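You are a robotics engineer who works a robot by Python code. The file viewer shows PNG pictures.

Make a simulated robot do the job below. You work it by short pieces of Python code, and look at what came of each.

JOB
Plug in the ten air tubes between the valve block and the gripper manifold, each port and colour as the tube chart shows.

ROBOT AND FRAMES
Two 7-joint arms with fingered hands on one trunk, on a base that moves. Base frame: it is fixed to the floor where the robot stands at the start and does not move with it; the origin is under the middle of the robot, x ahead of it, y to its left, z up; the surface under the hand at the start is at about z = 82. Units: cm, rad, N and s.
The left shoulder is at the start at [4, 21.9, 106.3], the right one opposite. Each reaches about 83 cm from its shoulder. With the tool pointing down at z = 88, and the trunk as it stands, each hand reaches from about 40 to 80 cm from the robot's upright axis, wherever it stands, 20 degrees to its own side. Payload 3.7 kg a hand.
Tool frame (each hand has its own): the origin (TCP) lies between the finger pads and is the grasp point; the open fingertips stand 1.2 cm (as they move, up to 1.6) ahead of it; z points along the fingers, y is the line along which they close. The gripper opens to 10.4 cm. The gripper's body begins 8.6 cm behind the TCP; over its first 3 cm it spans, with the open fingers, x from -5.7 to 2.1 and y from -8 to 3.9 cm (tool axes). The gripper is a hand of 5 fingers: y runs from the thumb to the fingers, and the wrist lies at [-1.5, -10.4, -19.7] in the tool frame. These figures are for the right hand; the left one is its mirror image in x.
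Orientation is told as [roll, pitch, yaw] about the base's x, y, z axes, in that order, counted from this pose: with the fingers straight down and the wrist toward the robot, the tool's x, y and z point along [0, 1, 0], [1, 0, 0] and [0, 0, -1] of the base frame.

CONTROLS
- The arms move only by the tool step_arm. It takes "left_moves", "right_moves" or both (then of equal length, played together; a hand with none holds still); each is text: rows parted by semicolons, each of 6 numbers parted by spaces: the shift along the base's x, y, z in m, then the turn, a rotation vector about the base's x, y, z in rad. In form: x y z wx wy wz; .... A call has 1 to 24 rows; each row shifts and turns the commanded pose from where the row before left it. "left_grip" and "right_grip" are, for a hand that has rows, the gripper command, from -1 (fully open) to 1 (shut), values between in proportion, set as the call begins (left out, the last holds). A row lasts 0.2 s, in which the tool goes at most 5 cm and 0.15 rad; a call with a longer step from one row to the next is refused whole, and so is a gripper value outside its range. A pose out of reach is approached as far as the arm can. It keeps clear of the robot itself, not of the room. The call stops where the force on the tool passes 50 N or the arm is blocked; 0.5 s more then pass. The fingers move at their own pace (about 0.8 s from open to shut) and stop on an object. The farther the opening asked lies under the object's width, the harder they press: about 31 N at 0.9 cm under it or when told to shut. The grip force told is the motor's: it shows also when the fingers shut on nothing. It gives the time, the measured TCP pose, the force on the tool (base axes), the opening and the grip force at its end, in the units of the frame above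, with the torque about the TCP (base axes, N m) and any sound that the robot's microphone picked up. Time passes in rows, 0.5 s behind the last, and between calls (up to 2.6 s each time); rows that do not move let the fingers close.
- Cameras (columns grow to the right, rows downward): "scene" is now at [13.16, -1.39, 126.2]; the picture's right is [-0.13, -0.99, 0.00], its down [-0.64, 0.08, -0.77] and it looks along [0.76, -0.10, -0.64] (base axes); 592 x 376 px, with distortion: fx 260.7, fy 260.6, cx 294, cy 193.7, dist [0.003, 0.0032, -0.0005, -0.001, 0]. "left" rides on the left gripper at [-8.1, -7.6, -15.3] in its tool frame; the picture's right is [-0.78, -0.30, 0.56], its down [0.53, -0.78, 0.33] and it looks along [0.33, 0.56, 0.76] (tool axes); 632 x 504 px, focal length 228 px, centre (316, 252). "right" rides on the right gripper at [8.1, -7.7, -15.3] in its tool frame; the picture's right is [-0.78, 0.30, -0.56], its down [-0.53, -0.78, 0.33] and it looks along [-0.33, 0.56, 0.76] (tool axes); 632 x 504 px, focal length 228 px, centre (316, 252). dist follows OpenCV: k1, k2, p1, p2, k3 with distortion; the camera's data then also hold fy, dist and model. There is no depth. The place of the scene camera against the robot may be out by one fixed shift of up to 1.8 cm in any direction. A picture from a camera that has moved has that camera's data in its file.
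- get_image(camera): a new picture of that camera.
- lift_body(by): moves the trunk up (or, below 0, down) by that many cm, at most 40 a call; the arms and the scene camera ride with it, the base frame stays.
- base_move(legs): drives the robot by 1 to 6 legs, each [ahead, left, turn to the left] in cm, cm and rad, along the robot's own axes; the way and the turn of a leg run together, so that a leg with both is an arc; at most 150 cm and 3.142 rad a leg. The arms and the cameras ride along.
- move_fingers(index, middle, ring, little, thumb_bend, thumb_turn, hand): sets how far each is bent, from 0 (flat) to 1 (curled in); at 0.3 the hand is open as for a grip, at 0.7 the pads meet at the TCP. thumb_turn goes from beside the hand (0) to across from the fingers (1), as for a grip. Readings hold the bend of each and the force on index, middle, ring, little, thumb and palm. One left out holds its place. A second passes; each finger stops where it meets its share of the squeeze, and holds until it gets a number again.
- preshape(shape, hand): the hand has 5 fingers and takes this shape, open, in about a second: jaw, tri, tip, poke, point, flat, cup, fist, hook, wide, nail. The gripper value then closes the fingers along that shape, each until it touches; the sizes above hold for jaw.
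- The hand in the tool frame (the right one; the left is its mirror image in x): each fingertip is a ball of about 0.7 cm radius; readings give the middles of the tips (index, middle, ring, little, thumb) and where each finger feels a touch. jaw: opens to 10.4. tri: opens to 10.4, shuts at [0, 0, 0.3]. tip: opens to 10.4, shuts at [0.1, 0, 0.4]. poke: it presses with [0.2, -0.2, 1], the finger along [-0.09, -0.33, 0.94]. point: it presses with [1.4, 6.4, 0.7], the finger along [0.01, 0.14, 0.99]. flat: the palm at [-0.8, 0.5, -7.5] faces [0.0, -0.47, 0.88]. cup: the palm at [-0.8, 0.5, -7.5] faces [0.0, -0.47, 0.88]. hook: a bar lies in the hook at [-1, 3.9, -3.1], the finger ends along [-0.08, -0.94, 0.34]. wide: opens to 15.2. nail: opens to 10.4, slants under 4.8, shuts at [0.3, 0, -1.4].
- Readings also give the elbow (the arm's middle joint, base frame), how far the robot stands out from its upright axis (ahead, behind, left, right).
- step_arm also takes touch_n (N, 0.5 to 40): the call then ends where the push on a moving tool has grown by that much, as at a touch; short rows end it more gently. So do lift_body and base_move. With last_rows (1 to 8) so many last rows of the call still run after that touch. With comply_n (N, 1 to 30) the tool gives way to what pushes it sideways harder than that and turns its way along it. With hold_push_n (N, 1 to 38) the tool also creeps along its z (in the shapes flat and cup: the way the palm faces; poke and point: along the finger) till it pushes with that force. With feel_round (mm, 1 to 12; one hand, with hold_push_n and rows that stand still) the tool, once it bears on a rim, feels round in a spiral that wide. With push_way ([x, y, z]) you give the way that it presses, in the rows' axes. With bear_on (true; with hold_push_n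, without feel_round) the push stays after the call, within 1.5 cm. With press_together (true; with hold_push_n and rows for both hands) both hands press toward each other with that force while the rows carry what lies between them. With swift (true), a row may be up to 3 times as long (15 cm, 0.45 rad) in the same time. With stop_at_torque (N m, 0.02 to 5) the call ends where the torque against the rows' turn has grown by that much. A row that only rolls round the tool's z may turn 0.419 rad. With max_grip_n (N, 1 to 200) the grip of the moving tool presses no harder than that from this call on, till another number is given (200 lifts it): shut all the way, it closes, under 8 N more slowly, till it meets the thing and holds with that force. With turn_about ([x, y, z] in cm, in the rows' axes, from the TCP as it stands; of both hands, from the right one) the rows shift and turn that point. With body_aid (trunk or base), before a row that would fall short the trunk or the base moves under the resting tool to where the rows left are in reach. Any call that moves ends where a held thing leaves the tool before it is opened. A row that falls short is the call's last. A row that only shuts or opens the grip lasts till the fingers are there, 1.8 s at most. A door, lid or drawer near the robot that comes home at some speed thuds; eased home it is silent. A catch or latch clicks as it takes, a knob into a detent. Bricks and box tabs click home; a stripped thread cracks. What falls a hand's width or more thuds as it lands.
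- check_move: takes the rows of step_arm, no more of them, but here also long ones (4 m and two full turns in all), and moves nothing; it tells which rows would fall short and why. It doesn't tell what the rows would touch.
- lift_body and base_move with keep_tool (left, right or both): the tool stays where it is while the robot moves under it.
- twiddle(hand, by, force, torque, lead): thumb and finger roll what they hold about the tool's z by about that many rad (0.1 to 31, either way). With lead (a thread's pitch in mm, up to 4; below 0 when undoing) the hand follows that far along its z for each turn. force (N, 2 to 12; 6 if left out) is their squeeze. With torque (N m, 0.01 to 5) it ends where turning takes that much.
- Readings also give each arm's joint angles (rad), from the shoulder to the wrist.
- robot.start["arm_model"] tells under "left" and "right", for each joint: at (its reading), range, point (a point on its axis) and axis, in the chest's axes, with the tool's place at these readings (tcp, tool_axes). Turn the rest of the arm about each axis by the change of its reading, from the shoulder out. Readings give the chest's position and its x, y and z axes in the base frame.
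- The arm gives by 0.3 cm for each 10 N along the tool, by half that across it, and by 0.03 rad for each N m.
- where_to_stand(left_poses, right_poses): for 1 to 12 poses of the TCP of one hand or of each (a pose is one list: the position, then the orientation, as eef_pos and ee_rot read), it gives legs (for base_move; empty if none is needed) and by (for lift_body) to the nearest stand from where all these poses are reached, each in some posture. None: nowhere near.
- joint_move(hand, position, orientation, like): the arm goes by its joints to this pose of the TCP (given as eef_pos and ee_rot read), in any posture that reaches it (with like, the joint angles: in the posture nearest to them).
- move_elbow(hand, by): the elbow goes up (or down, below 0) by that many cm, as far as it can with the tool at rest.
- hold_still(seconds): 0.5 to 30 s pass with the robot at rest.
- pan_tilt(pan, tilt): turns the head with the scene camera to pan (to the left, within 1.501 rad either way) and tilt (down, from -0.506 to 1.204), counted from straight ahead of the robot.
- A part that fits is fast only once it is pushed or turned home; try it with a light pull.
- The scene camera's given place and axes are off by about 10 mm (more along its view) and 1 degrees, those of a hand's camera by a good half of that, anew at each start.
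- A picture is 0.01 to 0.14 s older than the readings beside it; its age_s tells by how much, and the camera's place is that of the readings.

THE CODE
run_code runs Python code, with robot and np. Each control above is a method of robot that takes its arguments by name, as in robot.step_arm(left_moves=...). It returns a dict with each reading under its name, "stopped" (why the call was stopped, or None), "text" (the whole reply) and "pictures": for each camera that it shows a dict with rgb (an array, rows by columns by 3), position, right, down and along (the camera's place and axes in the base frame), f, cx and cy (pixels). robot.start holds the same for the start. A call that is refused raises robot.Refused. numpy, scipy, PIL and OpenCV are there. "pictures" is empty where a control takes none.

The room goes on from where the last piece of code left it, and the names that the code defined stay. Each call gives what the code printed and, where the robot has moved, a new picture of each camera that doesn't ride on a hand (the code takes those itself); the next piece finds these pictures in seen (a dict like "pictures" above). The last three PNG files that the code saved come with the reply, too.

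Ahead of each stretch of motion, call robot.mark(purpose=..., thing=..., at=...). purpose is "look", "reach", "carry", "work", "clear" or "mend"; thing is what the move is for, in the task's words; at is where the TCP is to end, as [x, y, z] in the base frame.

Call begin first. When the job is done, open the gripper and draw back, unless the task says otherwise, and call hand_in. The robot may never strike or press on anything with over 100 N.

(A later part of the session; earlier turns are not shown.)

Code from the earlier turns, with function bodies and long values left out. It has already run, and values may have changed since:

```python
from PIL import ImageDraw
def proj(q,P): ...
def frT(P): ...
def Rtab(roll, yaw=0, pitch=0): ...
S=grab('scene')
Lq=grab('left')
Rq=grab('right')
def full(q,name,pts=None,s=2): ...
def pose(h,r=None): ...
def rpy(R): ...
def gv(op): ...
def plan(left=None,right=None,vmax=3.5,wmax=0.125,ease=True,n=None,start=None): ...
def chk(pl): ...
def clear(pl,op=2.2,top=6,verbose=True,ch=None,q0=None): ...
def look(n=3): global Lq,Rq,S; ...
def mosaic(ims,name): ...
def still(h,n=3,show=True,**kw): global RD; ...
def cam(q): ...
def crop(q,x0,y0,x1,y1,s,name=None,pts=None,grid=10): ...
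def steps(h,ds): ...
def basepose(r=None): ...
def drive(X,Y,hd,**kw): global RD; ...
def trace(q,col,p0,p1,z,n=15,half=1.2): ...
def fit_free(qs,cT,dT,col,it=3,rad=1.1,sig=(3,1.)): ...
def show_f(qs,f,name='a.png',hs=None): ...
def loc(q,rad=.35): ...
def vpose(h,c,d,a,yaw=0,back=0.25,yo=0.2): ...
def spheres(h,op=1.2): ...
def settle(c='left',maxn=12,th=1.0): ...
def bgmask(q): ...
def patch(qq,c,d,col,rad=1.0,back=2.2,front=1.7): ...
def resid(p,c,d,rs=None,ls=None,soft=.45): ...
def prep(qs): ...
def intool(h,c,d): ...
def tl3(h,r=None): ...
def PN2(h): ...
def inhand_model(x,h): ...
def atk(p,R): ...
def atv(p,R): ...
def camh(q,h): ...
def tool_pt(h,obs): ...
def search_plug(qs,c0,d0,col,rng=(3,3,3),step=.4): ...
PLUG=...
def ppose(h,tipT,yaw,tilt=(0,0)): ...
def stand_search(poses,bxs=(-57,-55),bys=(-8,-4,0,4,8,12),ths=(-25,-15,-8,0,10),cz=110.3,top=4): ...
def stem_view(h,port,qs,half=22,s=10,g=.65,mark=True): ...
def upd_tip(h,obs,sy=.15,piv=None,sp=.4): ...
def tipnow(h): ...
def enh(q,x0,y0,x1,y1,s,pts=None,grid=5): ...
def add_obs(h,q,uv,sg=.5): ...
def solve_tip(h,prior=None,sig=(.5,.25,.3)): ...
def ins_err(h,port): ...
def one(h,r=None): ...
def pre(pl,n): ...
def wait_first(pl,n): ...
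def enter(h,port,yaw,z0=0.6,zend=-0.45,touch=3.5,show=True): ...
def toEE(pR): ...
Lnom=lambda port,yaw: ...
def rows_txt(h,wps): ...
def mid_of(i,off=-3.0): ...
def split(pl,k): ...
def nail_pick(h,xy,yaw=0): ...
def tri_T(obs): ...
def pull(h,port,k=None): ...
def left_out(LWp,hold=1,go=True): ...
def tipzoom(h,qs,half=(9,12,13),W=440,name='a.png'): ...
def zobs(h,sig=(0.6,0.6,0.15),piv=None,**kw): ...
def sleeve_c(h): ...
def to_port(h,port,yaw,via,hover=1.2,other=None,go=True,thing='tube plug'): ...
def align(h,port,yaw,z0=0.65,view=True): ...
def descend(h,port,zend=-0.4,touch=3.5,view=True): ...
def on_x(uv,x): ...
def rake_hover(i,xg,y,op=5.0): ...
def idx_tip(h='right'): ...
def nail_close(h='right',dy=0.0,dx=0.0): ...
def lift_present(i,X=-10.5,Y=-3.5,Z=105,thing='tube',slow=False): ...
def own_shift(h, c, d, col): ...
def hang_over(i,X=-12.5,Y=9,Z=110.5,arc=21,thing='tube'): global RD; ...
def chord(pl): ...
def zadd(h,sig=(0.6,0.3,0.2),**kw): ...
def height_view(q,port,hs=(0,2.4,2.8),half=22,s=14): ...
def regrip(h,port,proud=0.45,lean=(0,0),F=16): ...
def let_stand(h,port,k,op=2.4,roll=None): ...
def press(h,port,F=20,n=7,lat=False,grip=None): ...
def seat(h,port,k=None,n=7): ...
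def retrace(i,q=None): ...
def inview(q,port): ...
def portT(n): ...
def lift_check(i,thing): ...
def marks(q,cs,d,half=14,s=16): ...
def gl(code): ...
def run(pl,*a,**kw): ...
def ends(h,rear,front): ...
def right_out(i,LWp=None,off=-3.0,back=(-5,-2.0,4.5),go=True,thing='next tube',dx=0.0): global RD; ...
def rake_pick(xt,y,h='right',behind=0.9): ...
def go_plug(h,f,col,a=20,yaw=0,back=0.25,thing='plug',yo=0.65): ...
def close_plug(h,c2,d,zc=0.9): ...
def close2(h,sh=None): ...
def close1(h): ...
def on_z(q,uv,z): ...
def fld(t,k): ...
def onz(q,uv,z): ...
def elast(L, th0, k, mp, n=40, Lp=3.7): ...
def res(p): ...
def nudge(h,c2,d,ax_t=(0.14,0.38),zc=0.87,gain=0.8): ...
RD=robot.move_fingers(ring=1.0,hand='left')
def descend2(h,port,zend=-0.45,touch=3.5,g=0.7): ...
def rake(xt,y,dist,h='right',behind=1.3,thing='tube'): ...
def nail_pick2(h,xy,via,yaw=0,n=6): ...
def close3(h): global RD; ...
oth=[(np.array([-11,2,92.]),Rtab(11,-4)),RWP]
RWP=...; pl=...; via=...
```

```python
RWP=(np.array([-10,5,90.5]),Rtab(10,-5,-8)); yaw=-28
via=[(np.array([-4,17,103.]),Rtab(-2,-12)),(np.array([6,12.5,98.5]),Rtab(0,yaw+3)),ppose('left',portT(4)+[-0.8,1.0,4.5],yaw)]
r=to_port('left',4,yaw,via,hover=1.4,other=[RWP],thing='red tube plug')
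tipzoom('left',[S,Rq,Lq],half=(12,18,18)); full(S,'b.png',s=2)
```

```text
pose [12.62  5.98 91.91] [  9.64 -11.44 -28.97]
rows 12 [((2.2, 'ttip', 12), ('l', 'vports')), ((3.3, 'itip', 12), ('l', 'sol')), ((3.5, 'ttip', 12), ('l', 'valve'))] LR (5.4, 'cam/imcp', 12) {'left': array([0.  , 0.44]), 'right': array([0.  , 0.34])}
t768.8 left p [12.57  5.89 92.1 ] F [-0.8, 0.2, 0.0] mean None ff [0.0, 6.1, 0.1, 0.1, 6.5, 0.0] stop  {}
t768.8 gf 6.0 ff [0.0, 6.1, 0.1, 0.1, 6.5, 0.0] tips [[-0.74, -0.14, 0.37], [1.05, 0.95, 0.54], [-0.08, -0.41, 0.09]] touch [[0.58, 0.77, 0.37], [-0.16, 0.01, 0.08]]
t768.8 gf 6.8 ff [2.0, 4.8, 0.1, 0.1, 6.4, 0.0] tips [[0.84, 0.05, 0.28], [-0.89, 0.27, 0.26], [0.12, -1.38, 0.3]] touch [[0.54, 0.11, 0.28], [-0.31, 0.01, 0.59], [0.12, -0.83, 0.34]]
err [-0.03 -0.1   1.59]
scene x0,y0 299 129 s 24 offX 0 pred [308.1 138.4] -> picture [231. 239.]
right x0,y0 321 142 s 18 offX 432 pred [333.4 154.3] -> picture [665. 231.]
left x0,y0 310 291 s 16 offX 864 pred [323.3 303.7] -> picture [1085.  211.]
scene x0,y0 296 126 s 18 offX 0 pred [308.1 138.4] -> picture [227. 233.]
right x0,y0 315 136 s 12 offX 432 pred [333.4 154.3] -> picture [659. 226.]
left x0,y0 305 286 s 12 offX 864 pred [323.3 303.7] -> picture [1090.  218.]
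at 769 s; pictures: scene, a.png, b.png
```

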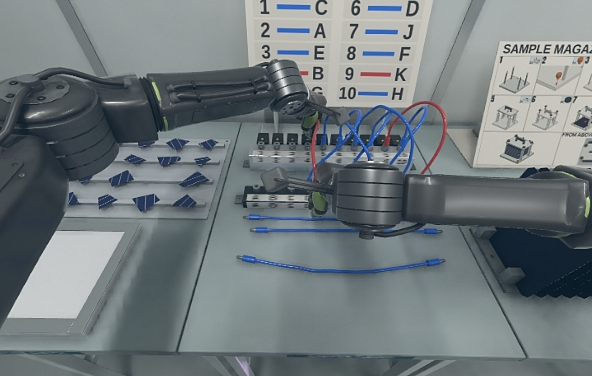

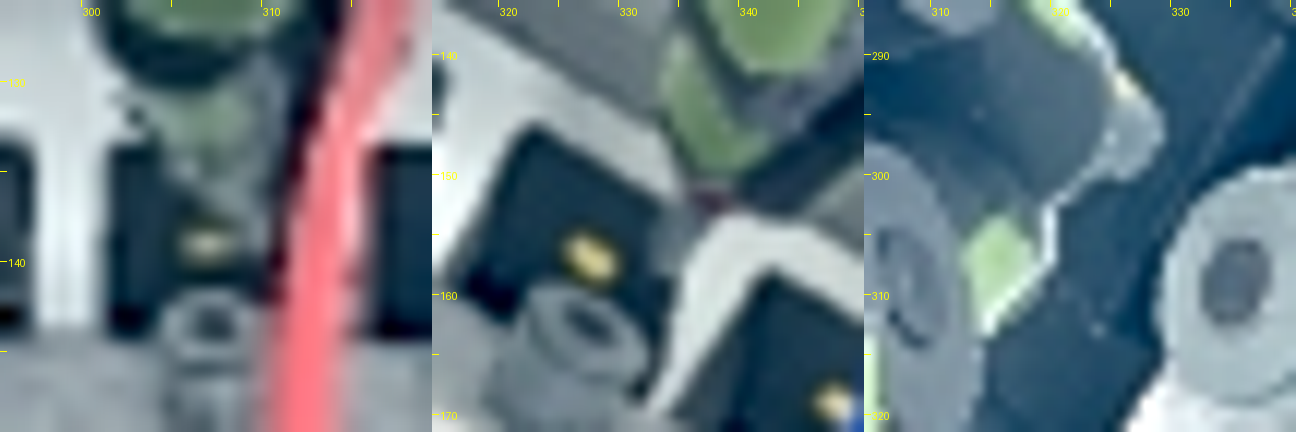

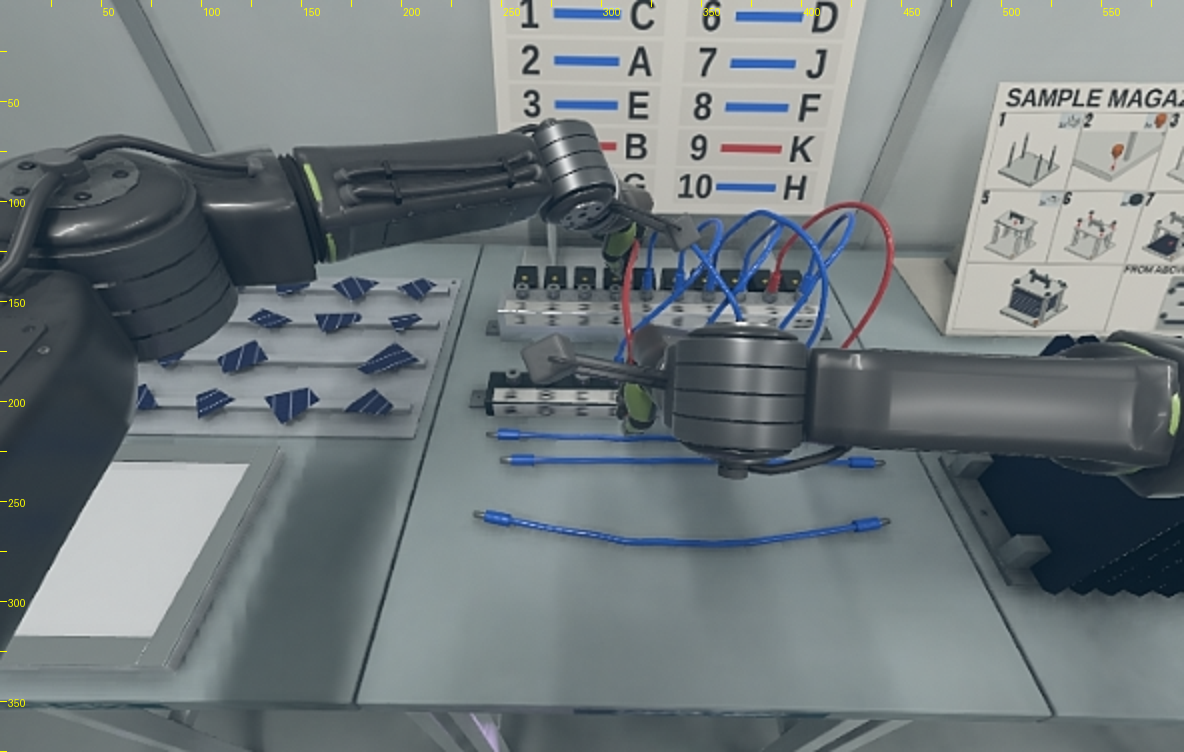

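```python
zobs('left',sig=(0.8,0.8,0.3),piv=np.array([0.2,0.4,0.25]),scene=(256,232,0.8),right=(680,246,0.6),left=(1120,137,0.35)); print(PLUG['left'],ins_err('left',4))
p,R=pose('left'); dW=R@PLUG['left']['d']; print(dW); c=p+R@PLUG['left']['tip']-dW*2.3
mosaic([marks(Rq,[c],dW,28,8),marks(Lq,[c],dW,30,8)],'a.png'); full(Rq,'b.png',s=2)
```

```text
left tip [-0.37  0.38  2.45] sd [0.07 0.08 0.14] d [-0.25 -0.01  0.97] res [-0.1 -0.2  0.4 -0.6  0.2  0.1 -0.3  0.6  0.9] | world [13.36  5.49 89.75]
{'tip': array([-0.37,  0.38,  2.45]), 'd': array([-0.25, -0.01,  0.97]), 'piv': array([0.2 , 0.4 , 0.25])} [ 0.35 -0.51  1.39]
[ 0.13 -0.17 -0.98]
at 769 s; pictures: a.png, b.png
```

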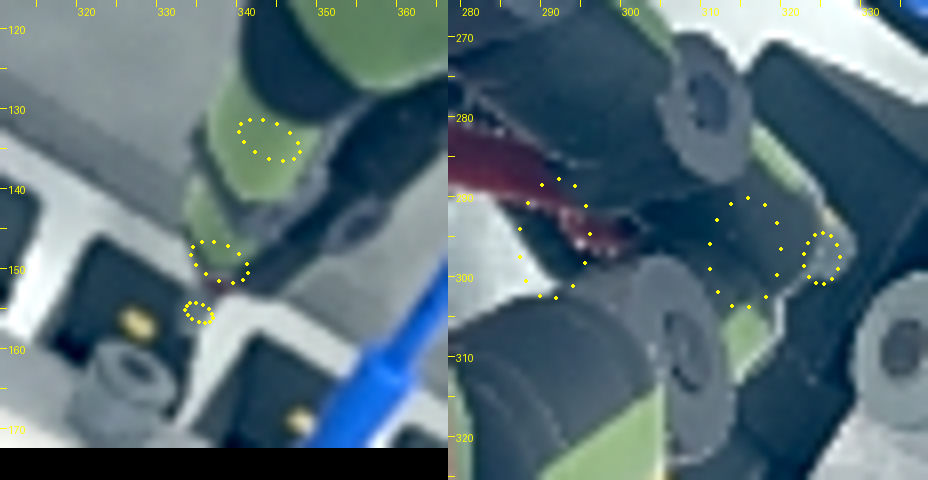

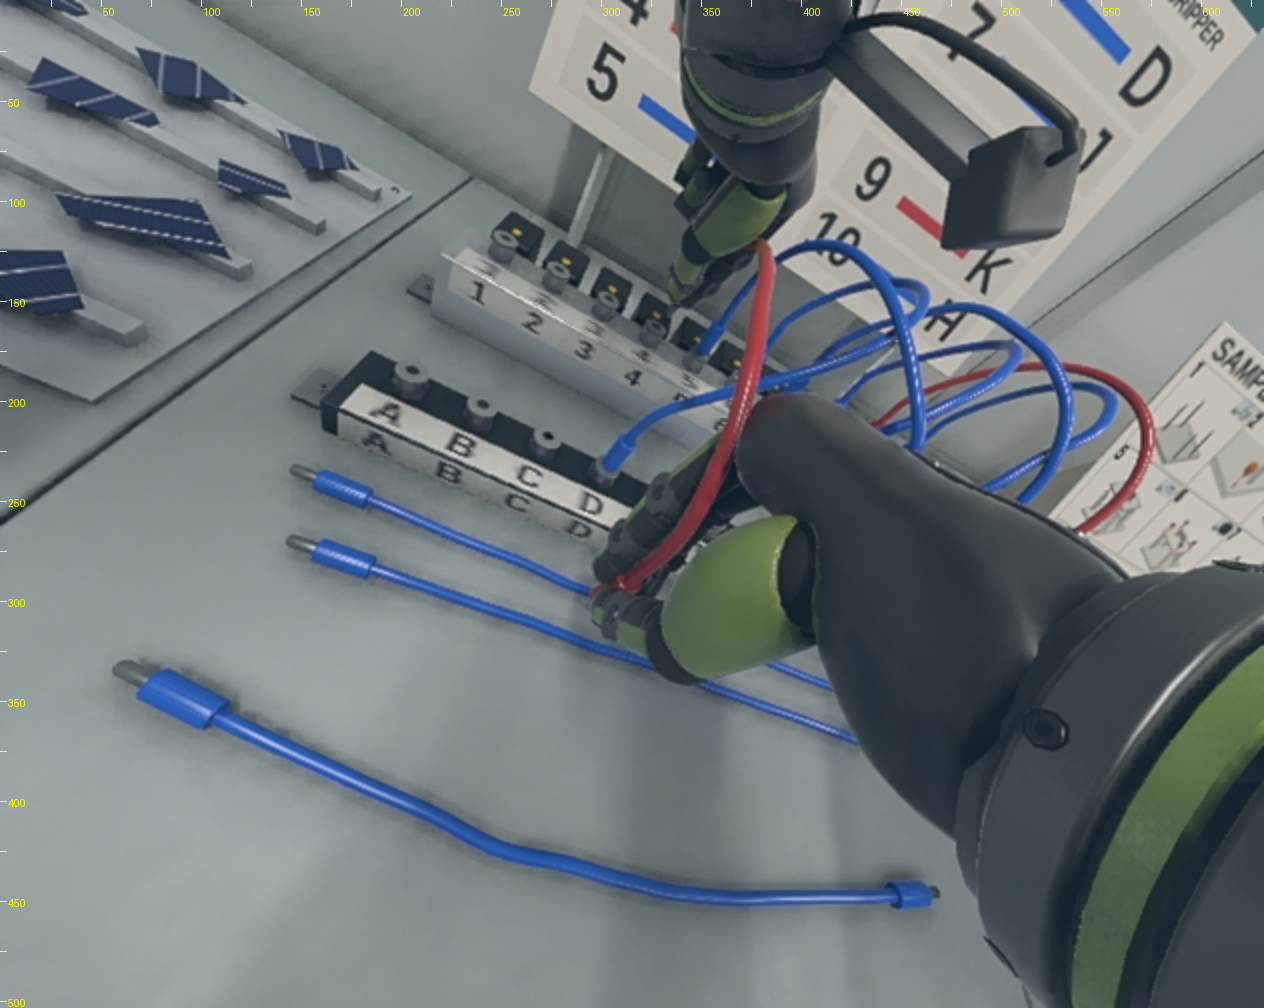

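```python
robot.mark(purpose='work',thing='red tube plug into valve port 4',at=list(frT(ppose('left',portT(4)+[0,0,-0.5],-28)[0])))
pA=ppose('left',portT(4)+[0,0,0.7],-28); print(pA[0],rpy(pA[1])); clear(plan(left=[pA],n=3),top=3)
align('left',4,-28,z0=0.7,view=False); look(3); prep([S,Lq,Rq]); tipzoom('left',[S,Rq,Lq],half=(10,15,16))
```

```text
[12.54  5.97 91.52] [ 14.63  -0.43 -28.05]
rows 3 [((1.9, 'itip', 3), ('l', 'vports')), ((2.6, 'itip', 3), ('l', 'sol')), ((3.4, 'ttip', 3), ('l', 'valve'))] LR (5.4, 'cam/imcp', 0) {'left': array([0.  , 0.51]), 'right': array([0.  , 0.41])}
aligned [0.17 0.04 0.72]
t769.8 gf 6.2 ff [0.0, 5.9, 0.0, 0.0, 6.7, 0.0] tips [[-0.74, -0.14, 0.37], [1.05, 0.95, 0.54], [-0.08, -0.41, 0.09]] touch [[0.57, 0.86, 0.42], [-0.17, 0.0, 0.1]]
scene x0,y0 297 131 s 22 offX 0 pred [307.3 140.8] -> picture [238. 227.]
right x0,y0 315 143 s 14 offX 440 pred [329.8 157.9] -> picture [655. 215.]
left x0,y0 308 282 s 13 offX 860 pred [324.  297.9] -> picture [1075.  213.]
at 773 s; pictures: scene, a.png
```

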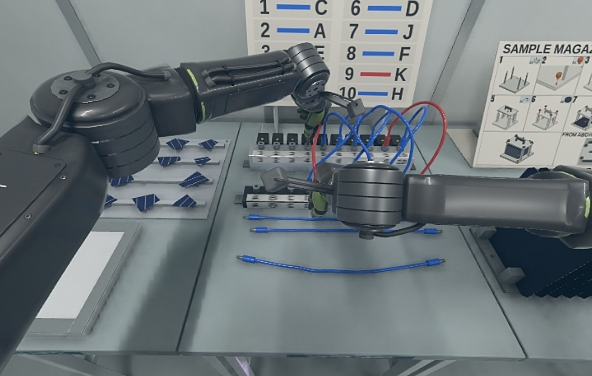

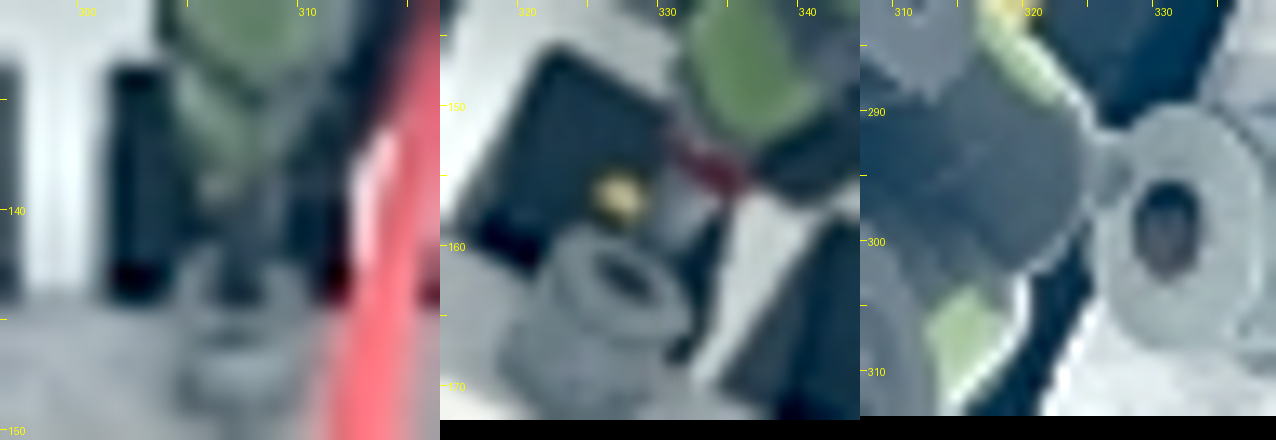

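```python
zobs('left',sig=(0.4,0.4,0.2),piv=np.array([0.2,0.42,0.25]),scene=(246,228,0.6),right=(672,218,0.35),left=(1092,172,0.4)); print(PLUG['left'],ins_err('left',4))
r=descend2('left',4,zend=-0.6,g=0.9)
```

```text
left tip [-0.53  0.55  2.43] sd [0.04 0.06 0.07] d [-0.32  0.05  0.95] res [ 0.8 -0.2 -0.   1.2 -0.9  0.3 -0.4  0.4 -0.1] | world [13.25  5.82 89.06]
{'tip': array([-0.53,  0.55,  2.43]), 'd': array([-0.32,  0.05,  0.95]), 'piv': array([0.2 , 0.42, 0.25])} [ 0.24 -0.18  0.7 ]
t777.5 left p [12.49  6.09 91.17] F [-0.2, 0.3, 1.1] mean None ff [2.0, 3.3, 0.0, 0.0, 0.0, 0.0] stop stopped in row 4 (left hand): the force on the tool changed  {}
err [ 0.03 -0.1   0.33]
t777.5 gf 2.6 ff [2.0, 3.3, 0.0, 0.0, 0.0, 0.0] tips [[-0.74, -0.14, 0.37], [1.01, 0.6, 0.44], [0.08, -0.06, -0.06]] touch [[-0.42, 0.84, -1.17], [0.48, 0.91, -0.15]]
sleeve rel port [-0.03  0.12  2.62]
scene x0,y0 299 133 s 24 offX 0 pred [307.8 142.5] -> picture [223. 240.]
right x0,y0 316 148 s 16 offX 432 pred [329.2 161.1] -> picture [651. 218.]
left x0,y0 312 280 s 15 offX 848 pred [326.4 294. ] -> picture [1072.  217.]
at 781 s; pictures: scene, a.png
```

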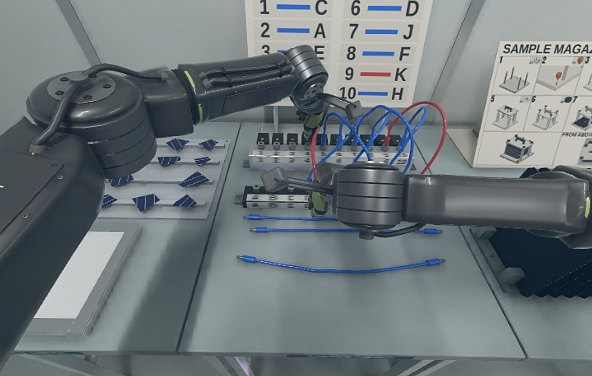

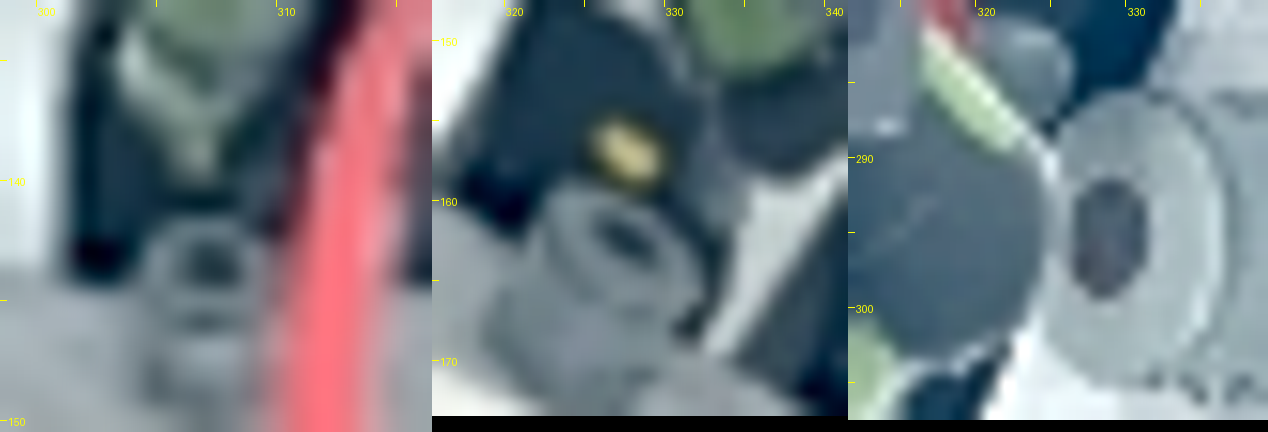

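```python
mosaic([enh(S,290,110,330,155,10),enh(Lq,270,250,345,325,6),enh(Rq,310,115,370,175,8)],'b.png')
zobs('left',sig=(1.5,1.5,0.5),piv=np.array([0.03,0.88,-0.6]),scene=(272,205,0.8),right=(715,195,0.5),left=(1036,70,0.35)); print(PLUG['left'],ins_err('left',4))
p,R=pose('left'); dW=R@PLUG['left']['d']; print(dW); c=p+R@PLUG['left']['tip']-dW*2.3
mosaic([marks(Rq,[c],dW,28,8),marks(Lq,[c],dW,30,8)],'a.png'); print(RD['left_bend'],RD['left_shape'])
```

```text
left tip [-0.67  1.54  2.39] sd [0.06 0.07 0.11] d [-0.22  0.21  0.95] res [ 0.2 -0.5  0.1  1.5 -0.6  0.2 -0.1  0.7 -0.1] | world [13.85  5.31 88.7 ]
{'tip': array([-0.67,  1.54,  2.39]), 'd': array([-0.22,  0.21,  0.95]), 'piv': array([ 0.03,  0.88, -0.6 ])} [ 0.84 -0.69  0.34]
[ 0.2  -0.08 -0.98]
[0.72, 0.7, 1.0, 1.0, 0.68, 1.0] fingers
at 781 s; pictures: b.png, a.png
```

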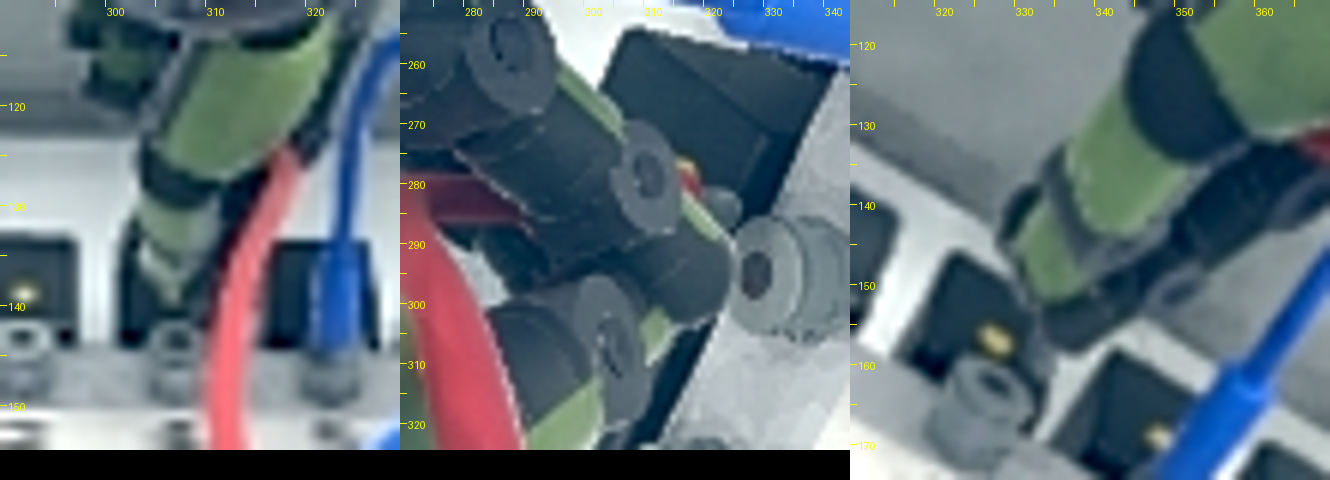

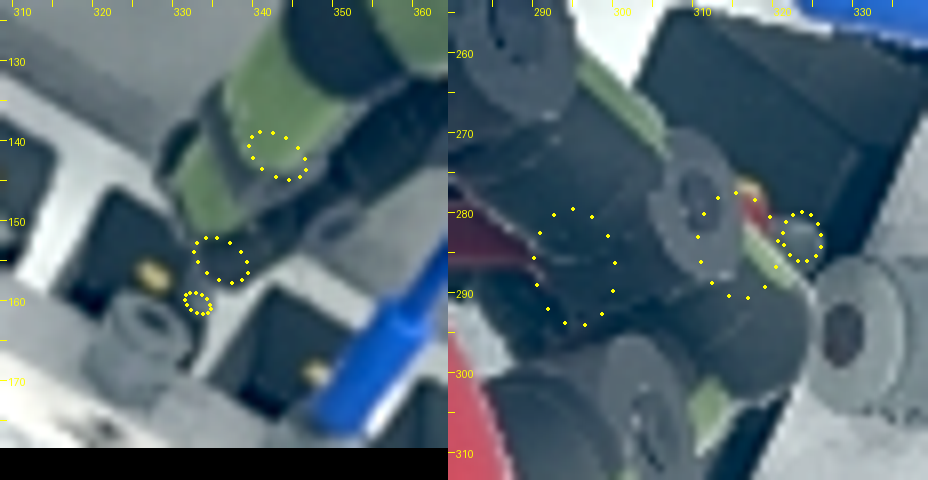

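```python
zobs('left',sig=(1.5,1.5,0.5),piv=np.array([0.0,1.1,-0.6]),scene=(272,205,0.8),right=(715,195,0.5),left=(1036,70,0.35)); print(PLUG['left'],ins_err('left',4))
pA=ppose('left',portT(4)+[0,0,0.7],-28); print(pA[0],rpy(pA[1])); p,R=pose('left')
pl=plan(left=[(p+[-0.1,0.1,0.4],R),pA],n=4); clear(pl,top=3)
robot.mark(purpose='mend',thing='red plug, wedged between two fingers, into valve port 4',at=list(frT(pA[0]+[0,0,-1.2])))
r=run(pl,show=False); print(tl3('left'),ins_err('left',4))
look(3); prep([S,Lq,Rq]); tipzoom('left',[S,Rq,Lq],half=(10,15,16))
```

```text
left tip [-0.67  1.54  2.4 ] sd [0.06 0.07 0.11] d [-0.22  0.14  0.97] res [ 0.2 -0.5  0.1  1.5 -0.6  0.2  0.   0.   0. ] | world [13.85  5.31 88.7 ]
{'tip': array([-0.67,  1.54,  2.4 ]), 'd': array([-0.22,  0.14,  0.97]), 'piv': array([ 0. ,  1.1, -0.6])} [ 0.84 -0.69  0.34]
[12.03  6.65 91.74] [ 12.68   8.13 -27.09]
rows 4 [((1.6, 'itip', 0), ('l', 'vports')), ((2.3, 'itip', 0), ('l', 'sol')), ((3.1, 'ttip', 0), ('l', 'valve'))] LR (5.6, 'fa3/cam', 4) {'left': array([0. , 0.4]), 'right': array([0.  , 0.41])}
t782.9 gf 3.2 ff [2.7, 3.6, 0.0, 0.0, 0.0, 0.1] tips [[-0.74, -0.14, 0.37], [1.01, 0.6, 0.44], [0.08, -0.06, -0.06]] touch [[-0.46, 0.94, -0.92], [0.51, 1.02, -0.09]] [-0.15  0.07  0.75]
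scene x0,y0 297 131 s 22 offX 0 pred [307.2 141.5] -> picture [235. 242.]
right x0,y0 314 144 s 14 offX 440 pred [329.4 158.6] -> picture [663. 212.]
left x0,y0 308 269 s 13 offX 860 pred [323.6 284.6] -> picture [1069.  210.]
at 786 s; pictures: scene, a.png
```

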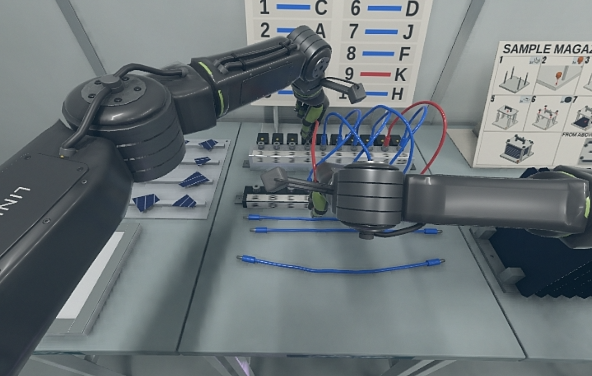

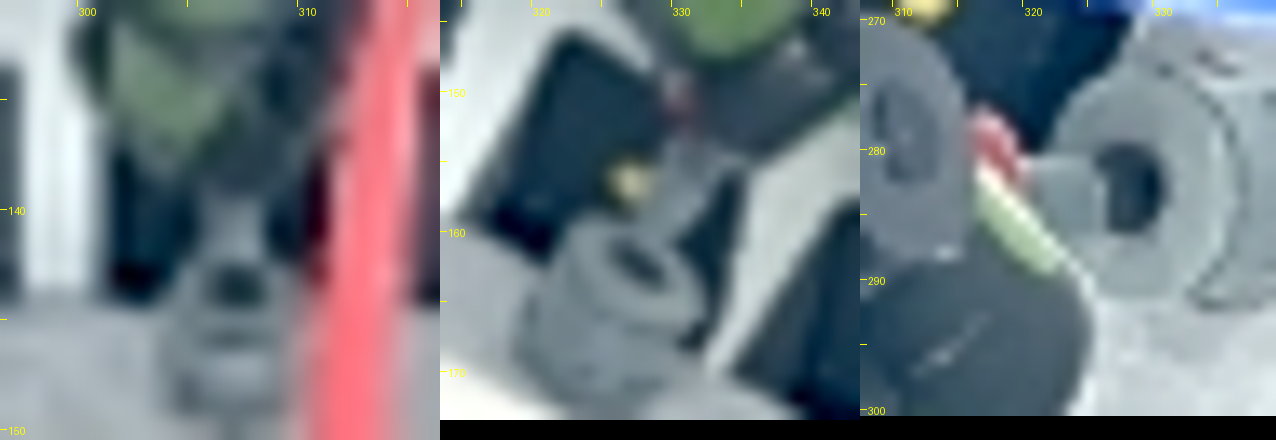

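```python
zobs('left',sig=(0.4,0.4,0.2),piv=np.array([0.0,1.1,-0.55]),scene=(232,238,0.5),right=(665,212,0.35),left=(1070,197,0.3)); print(PLUG['left'],ins_err('left',4))
r=descend2('left',4,zend=-0.8,touch=3.5,g=0.8)
mosaic([height_view(Lq,4,s=10),height_view(Rq,4,s=10),height_view(S,4,half=14,s=15)],'b.png')
```

```text
left tip [-0.66  1.59  2.4 ] sd [0.04 0.05 0.06] d [-0.22  0.16  0.96] res [ 0.3  0.2 -0.1 -0.3  0.1 -0.   0.   0.1  0. ] | world [12.91  6.07 89.1 ]
{'tip': array([-0.66,  1.59,  2.4 ]), 'd': array([-0.22,  0.16,  0.96]), 'piv': array([ 0.  ,  1.1 , -0.55])} [-0.1   0.06  0.74]
t791.1 left p [12.09  6.67 90.28] F [-0.6, -0.3, 1.6] mean None ff [1.2, 0.0, 0.1, 0.0, 0.0, 0.0] stop  {}
err [ 0.11  0.02 -0.77]
t791.1 gf 0.5 ff [1.2, 0.0, 0.1, 0.0, 0.0, 0.0] tips [[-0.83, -0.2, 0.31], [0.94, 0.57, 0.3], [0.08, -0.06, -0.06]] touch [[-0.26, 1.0, -1.58]]
sleeve rel port [0.06 0.03 2.29]
scene x0,y0 298 137 s 24 offX 0 pred [307.1 145.8] -> picture [230. 223.]
right x0,y0 312 153 s 16 offX 432 pred [325.1 166.1] -> picture [650. 217.]
left x0,y0 309 269 s 15 offX 848 pred [322.6 283.4] -> picture [1059.  223.]
at 791 s; pictures: scene, a.png, b.png
```

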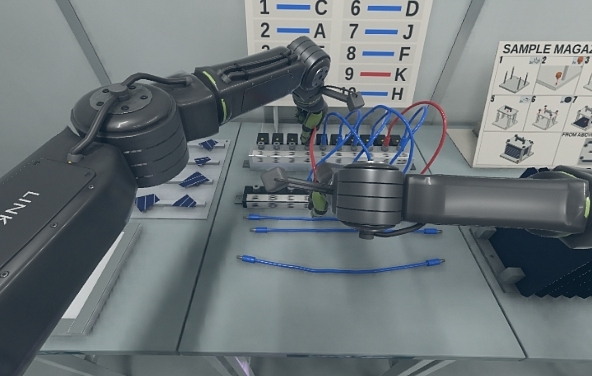

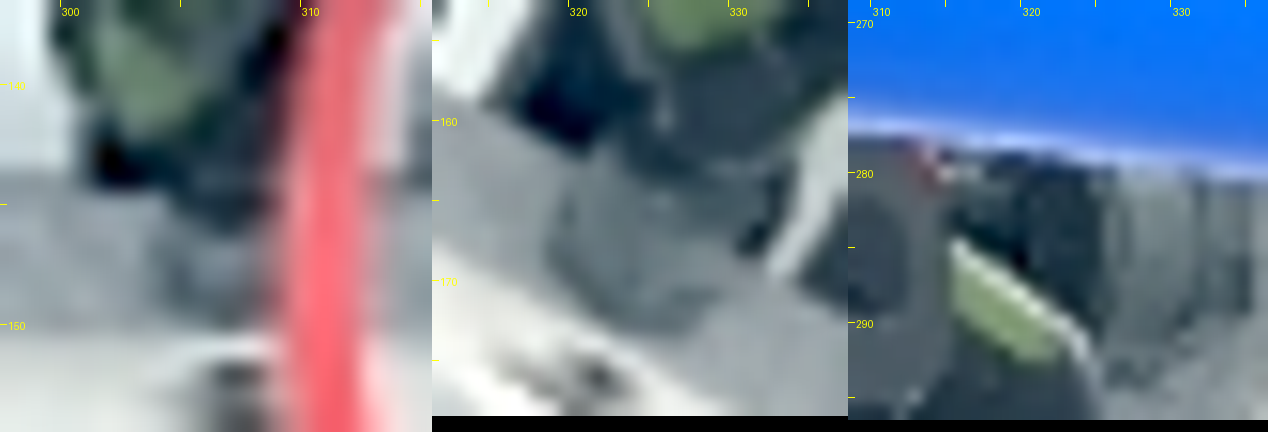

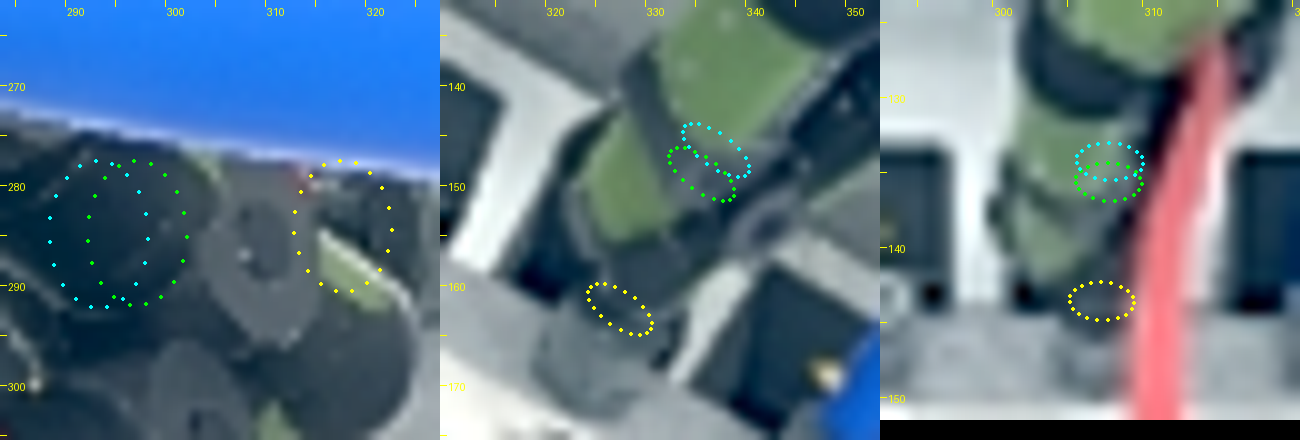

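```python
look(8); prep([S,Lq,Rq])
mosaic([height_view(Lq,4,hs=(0,0.45,0.8),half=14,s=22),height_view(Rq,4,hs=(0,0.45,0.8),half=14,s=22)],'a.png')
full(Lq,'b.png',s=2)
p,R=pose('left'); print('port in tool',R.T@(portT(4)-p),'up',R.T@[0,0,1.])
```

```text
port in tool [-0.56  1.39  1.66] up [ 0.22 -0.14 -0.97]
at 791 s; pictures: a.png, b.png
```

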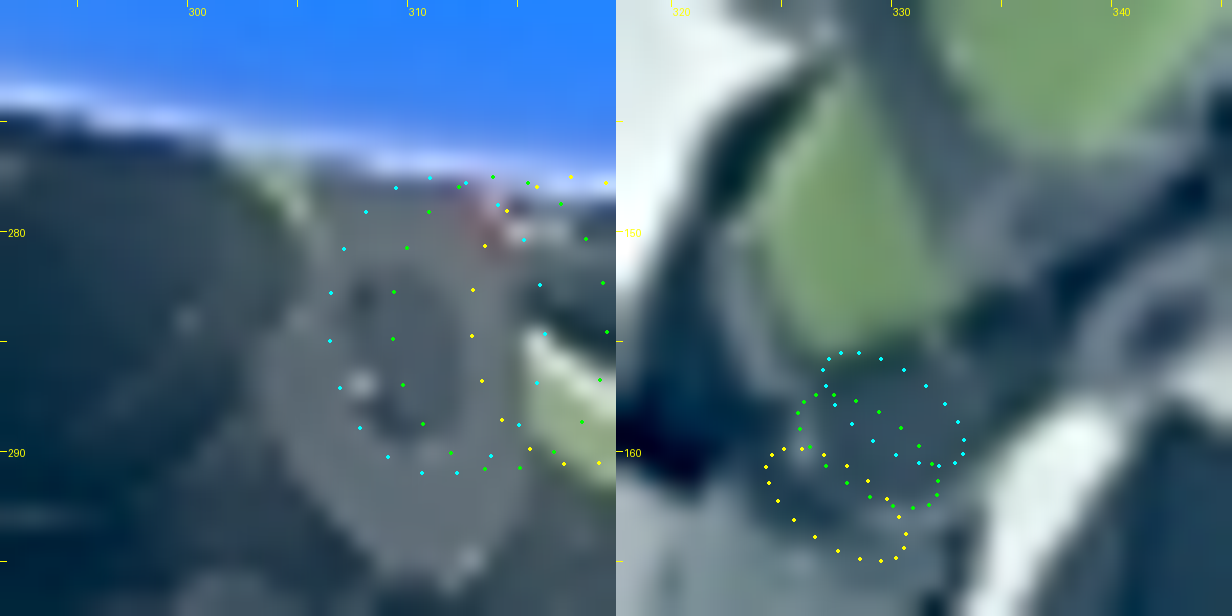

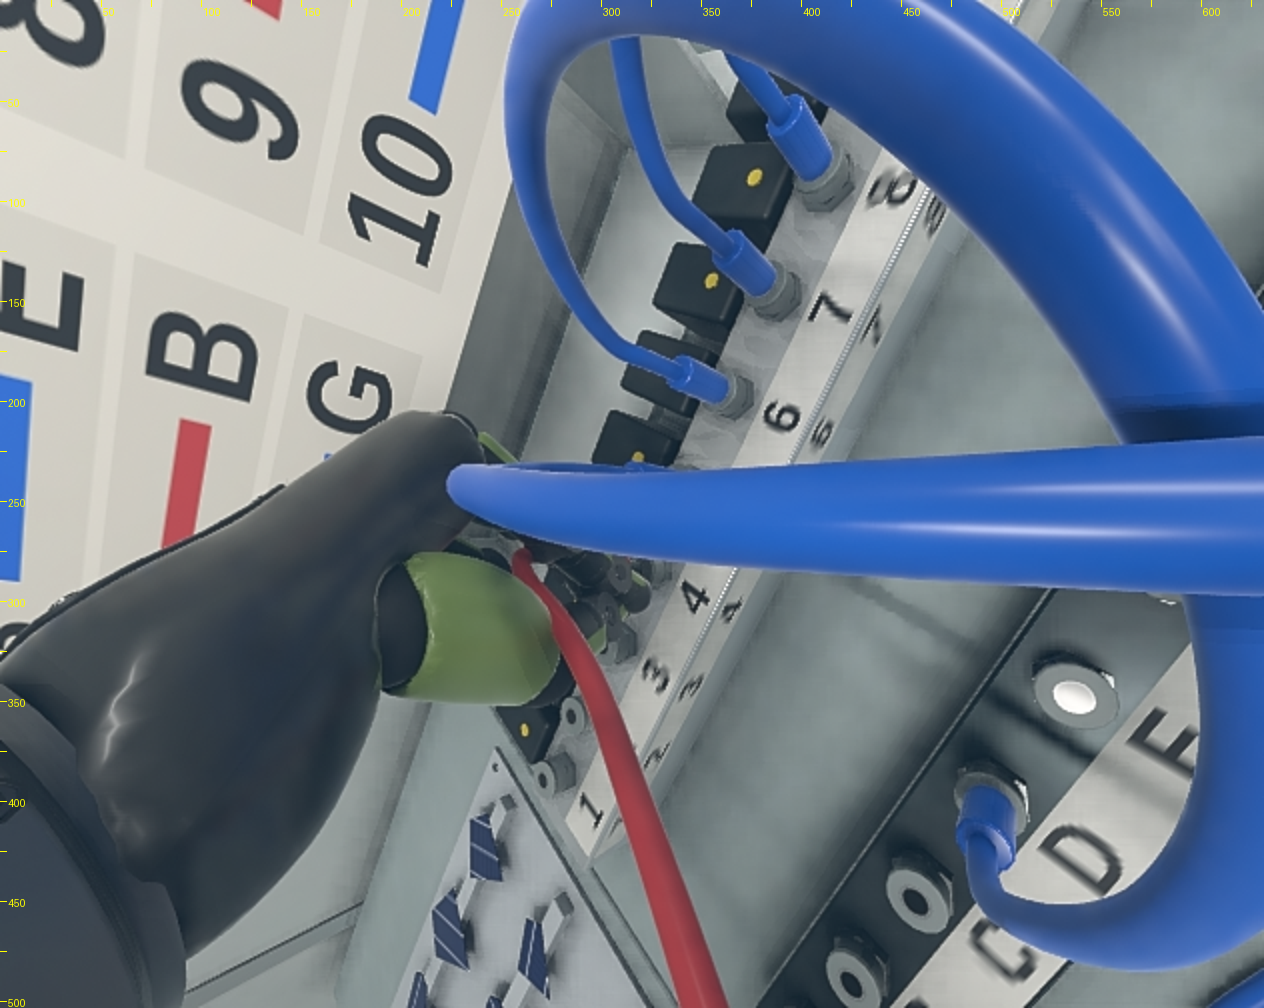

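```python
RD=robot.move_fingers(middle=0.60,hand='left'); one('left'); print(tl3('left'),RD['left_bend'])
look(4); prep([S,Lq,Rq])
mosaic([height_view(Lq,4,hs=(0,0.8,3.2),half=22,s=10),height_view(Rq,4,hs=(0,0.8,3.2),half=22,s=10),height_view(S,4,hs=(0,0.8,3.2),half=14,s=15)],'a.png')
```

```text
t792.5 left p [12.07  6.63 90.25] F [-0.6, 0.1, 1.3] mean [-0.53, 0.11, 0.7] ff [0.0, 0.0, 0.1, 0.0, 0.1, 0.0] stop  {}
t792.5 gf 0.1 ff [0.0, 0.0, 0.1, 0.0, 0.1, 0.0] tips [[-0.7, -0.46, 0.21], [1.08, 1.86, 0.41], [0.22, -0.1, -0.05]] touch [] [0.72, 0.62, 1.0, 1.0, 0.73, 1.0]
at 793 s; pictures: scene, a.png
```

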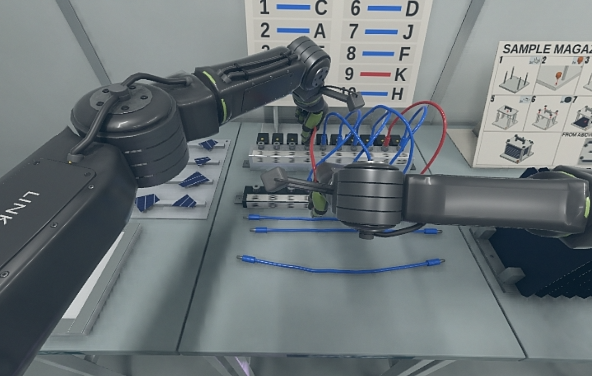

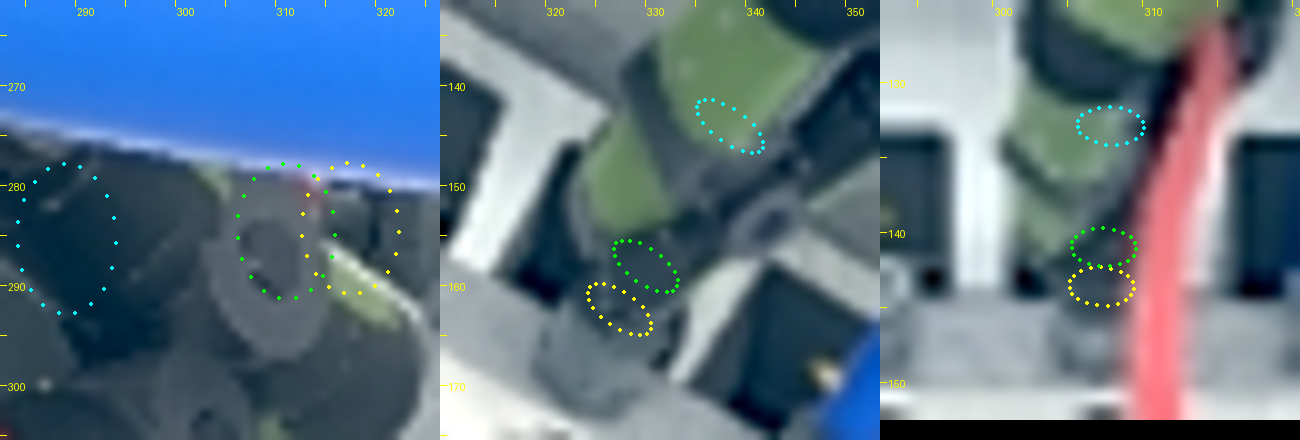

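```python
p,R=pose('left')
sh=R@np.array([-0.42,0.15,0.0]); print(sh)
r=run(steps('left',[sh/2,sh/2]),show=False); p2,R2=pose('left'); print('moved',R.T@(p2-p),tl3('left'))
r=still('left',2,show=False,left_grip=gv(2.8)); print(tl3('left'),r['left_shape'])
look(4); prep([S,Lq,Rq])
mosaic([height_view(Lq,4,hs=(0,0.8,3.2),half=22,s=10),height_view(Rq,4,hs=(0,0.8,3.2),half=22,s=10),height_view(S,4,hs=(0,0.8,3.2),half=14,s=15)],'a.png')
```

```text
[-0.07 -0.43 -0.11]
t=793.6 stopped=stopped in row 2 (left hand): the held thing left the tool; the commanded pose is now the measured one
  l p[12.2   6.19 90.16] rpy[ 12.8   8.2 -27.3] F[-0.9  0.6  1.4] T[-0.04 -0.   -0.03] op0.02 gf0.0 ff[0.0, 0.0, 0.0, 0.0, 0.0, 0.1] elb[-19.  25. 112.]
  r p[-10.     4.93  90.43] rpy[ 9.7 -8.  -5. ] F[-0.5 -0.6 -0.4] T[0.01 0.03 0.  ] op0.06 gf7.3 ff[2.4, 5.5, 0.0, 0.0, 6.4, 0.1] elb[-26. -28. 108.]
  {'right_touch': [[0.63, -0.02, 0.36], [-0.39, 0.0, 0.57], None, None, [0.07, -0.68, 0.25]], "left joints allow a turn about the tool's z of": [0.349, -0.698], 'stopped in row 2 (left hand)': 'the held thing left the tool; the commanded pose is now the measured one'}
Traceback (most recent call last):
  File "code326", line 3, in <module>
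    r=run(steps('left',[sh/2,sh/2]),show=False); p2,R2=pose('left'); print('moved',R.T@(p2-p),tl3('left'))
  File "code196", line 8, in run
    return _run0(pl,*a,**kw)
  File "code28", line 8, in run
    raise Halt(r['stopped'])
Halt: stopped in row 2 (left hand): the held thing left the tool; the commanded pose is now the measured one
at 794 s; pictures: scene
```

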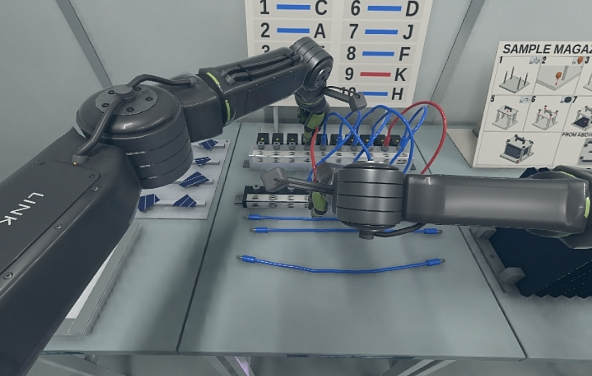

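```python
p2,R2=pose('left'); print('port in tool',R2.T@(portT(4)-p2))
r=still('left',2,show=False,left_grip=gv(2.8)); print(tl3('left'),r['left_shape'],r['stopped'])
look(4); prep([S,Lq,Rq])
mosaic([height_view(Lq,4,hs=(0,0.8,3.2),half=22,s=10),height_view(Rq,4,hs=(0,0.8,3.2),half=22,s=10),height_view(S,4,hs=(0,0.8,3.2),half=14,s=15)],'a.png')
```

```text
port in tool [-0.17  1.06  1.67]
t794.9 gf 0.0 ff [0.2, 0.1, 0.0, 0.0, 0.0, 0.0] tips [[-0.82, 2.08, 0.38], [0.98, 2.06, 0.46], [-0.1, -2.67, 0.28]] touch [] tri None
at 795 s; pictures: scene, a.png
```

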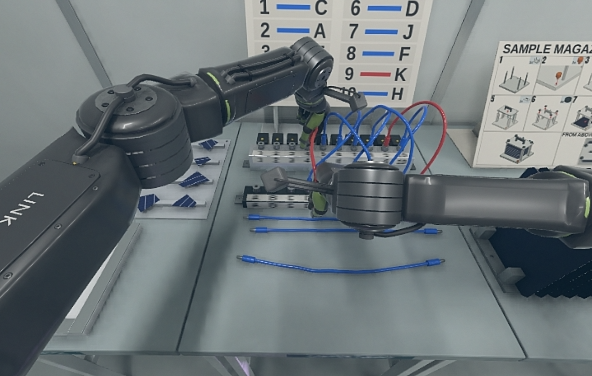

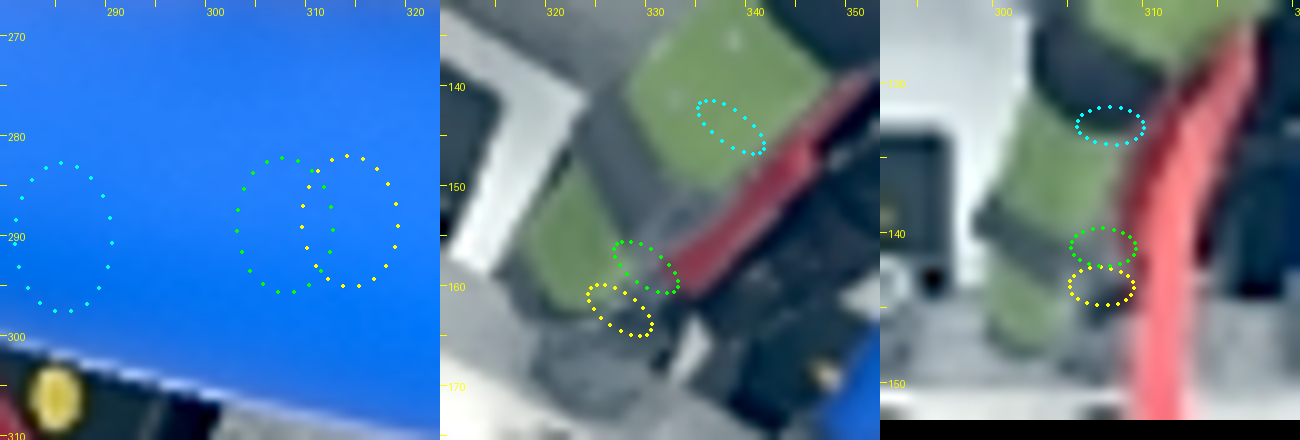

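```python
look(8); prep([S,Lq,Rq])
P=portT(4); T0_=P+[0,0,-0.2]
def lean_marks(leans,hf=(13,20)):
    ims=[]
    for q,half,s in ((S,hf[0],24),(Rq,hf[1],16)):
        qc=cam(q); u=proj(qc,frT(P+[0,-0.3,2]))[0]; x0,y0=int(u[0])-half,int(u[1])-half
        im=enh(q,x0,y0,x0+2*half,y0+2*half,s); dr=ImageDraw.Draw(im)
        for ln,col in zip(leans,['yellow','lime','cyan']):
            d=np.array([ln[0],ln[1],3.4]); d/=np.linalg.norm(d); e1=np.cross(d,[1,0,0]); e1/=np.linalg.norm(e1); e2=np.cross(d,e1)
            for l in (1.1,3.5):
                for a in np.linspace(0,6.283,16):
                    u=proj(qc,frT(T0_+d*l+0.55*(np.cos(a)*e1+np.sin(a)*e2)))[0]; X,Y=(u[0]-x0+.5)*s,(u[1]-y0+.5)*s
                    dr.ellipse([X-1.5,Y-1.5,X+1.5,Y+1.5],fill=col)
        ims.append(im)
    mosaic(ims,'a.png')
lean_marks([(0,-0.9),(-0.7,-0.9)])
crop(Lq,200,190,400,380,5,'b.png')
```

```text
at 795 s; pictures: a.png, b.png
```

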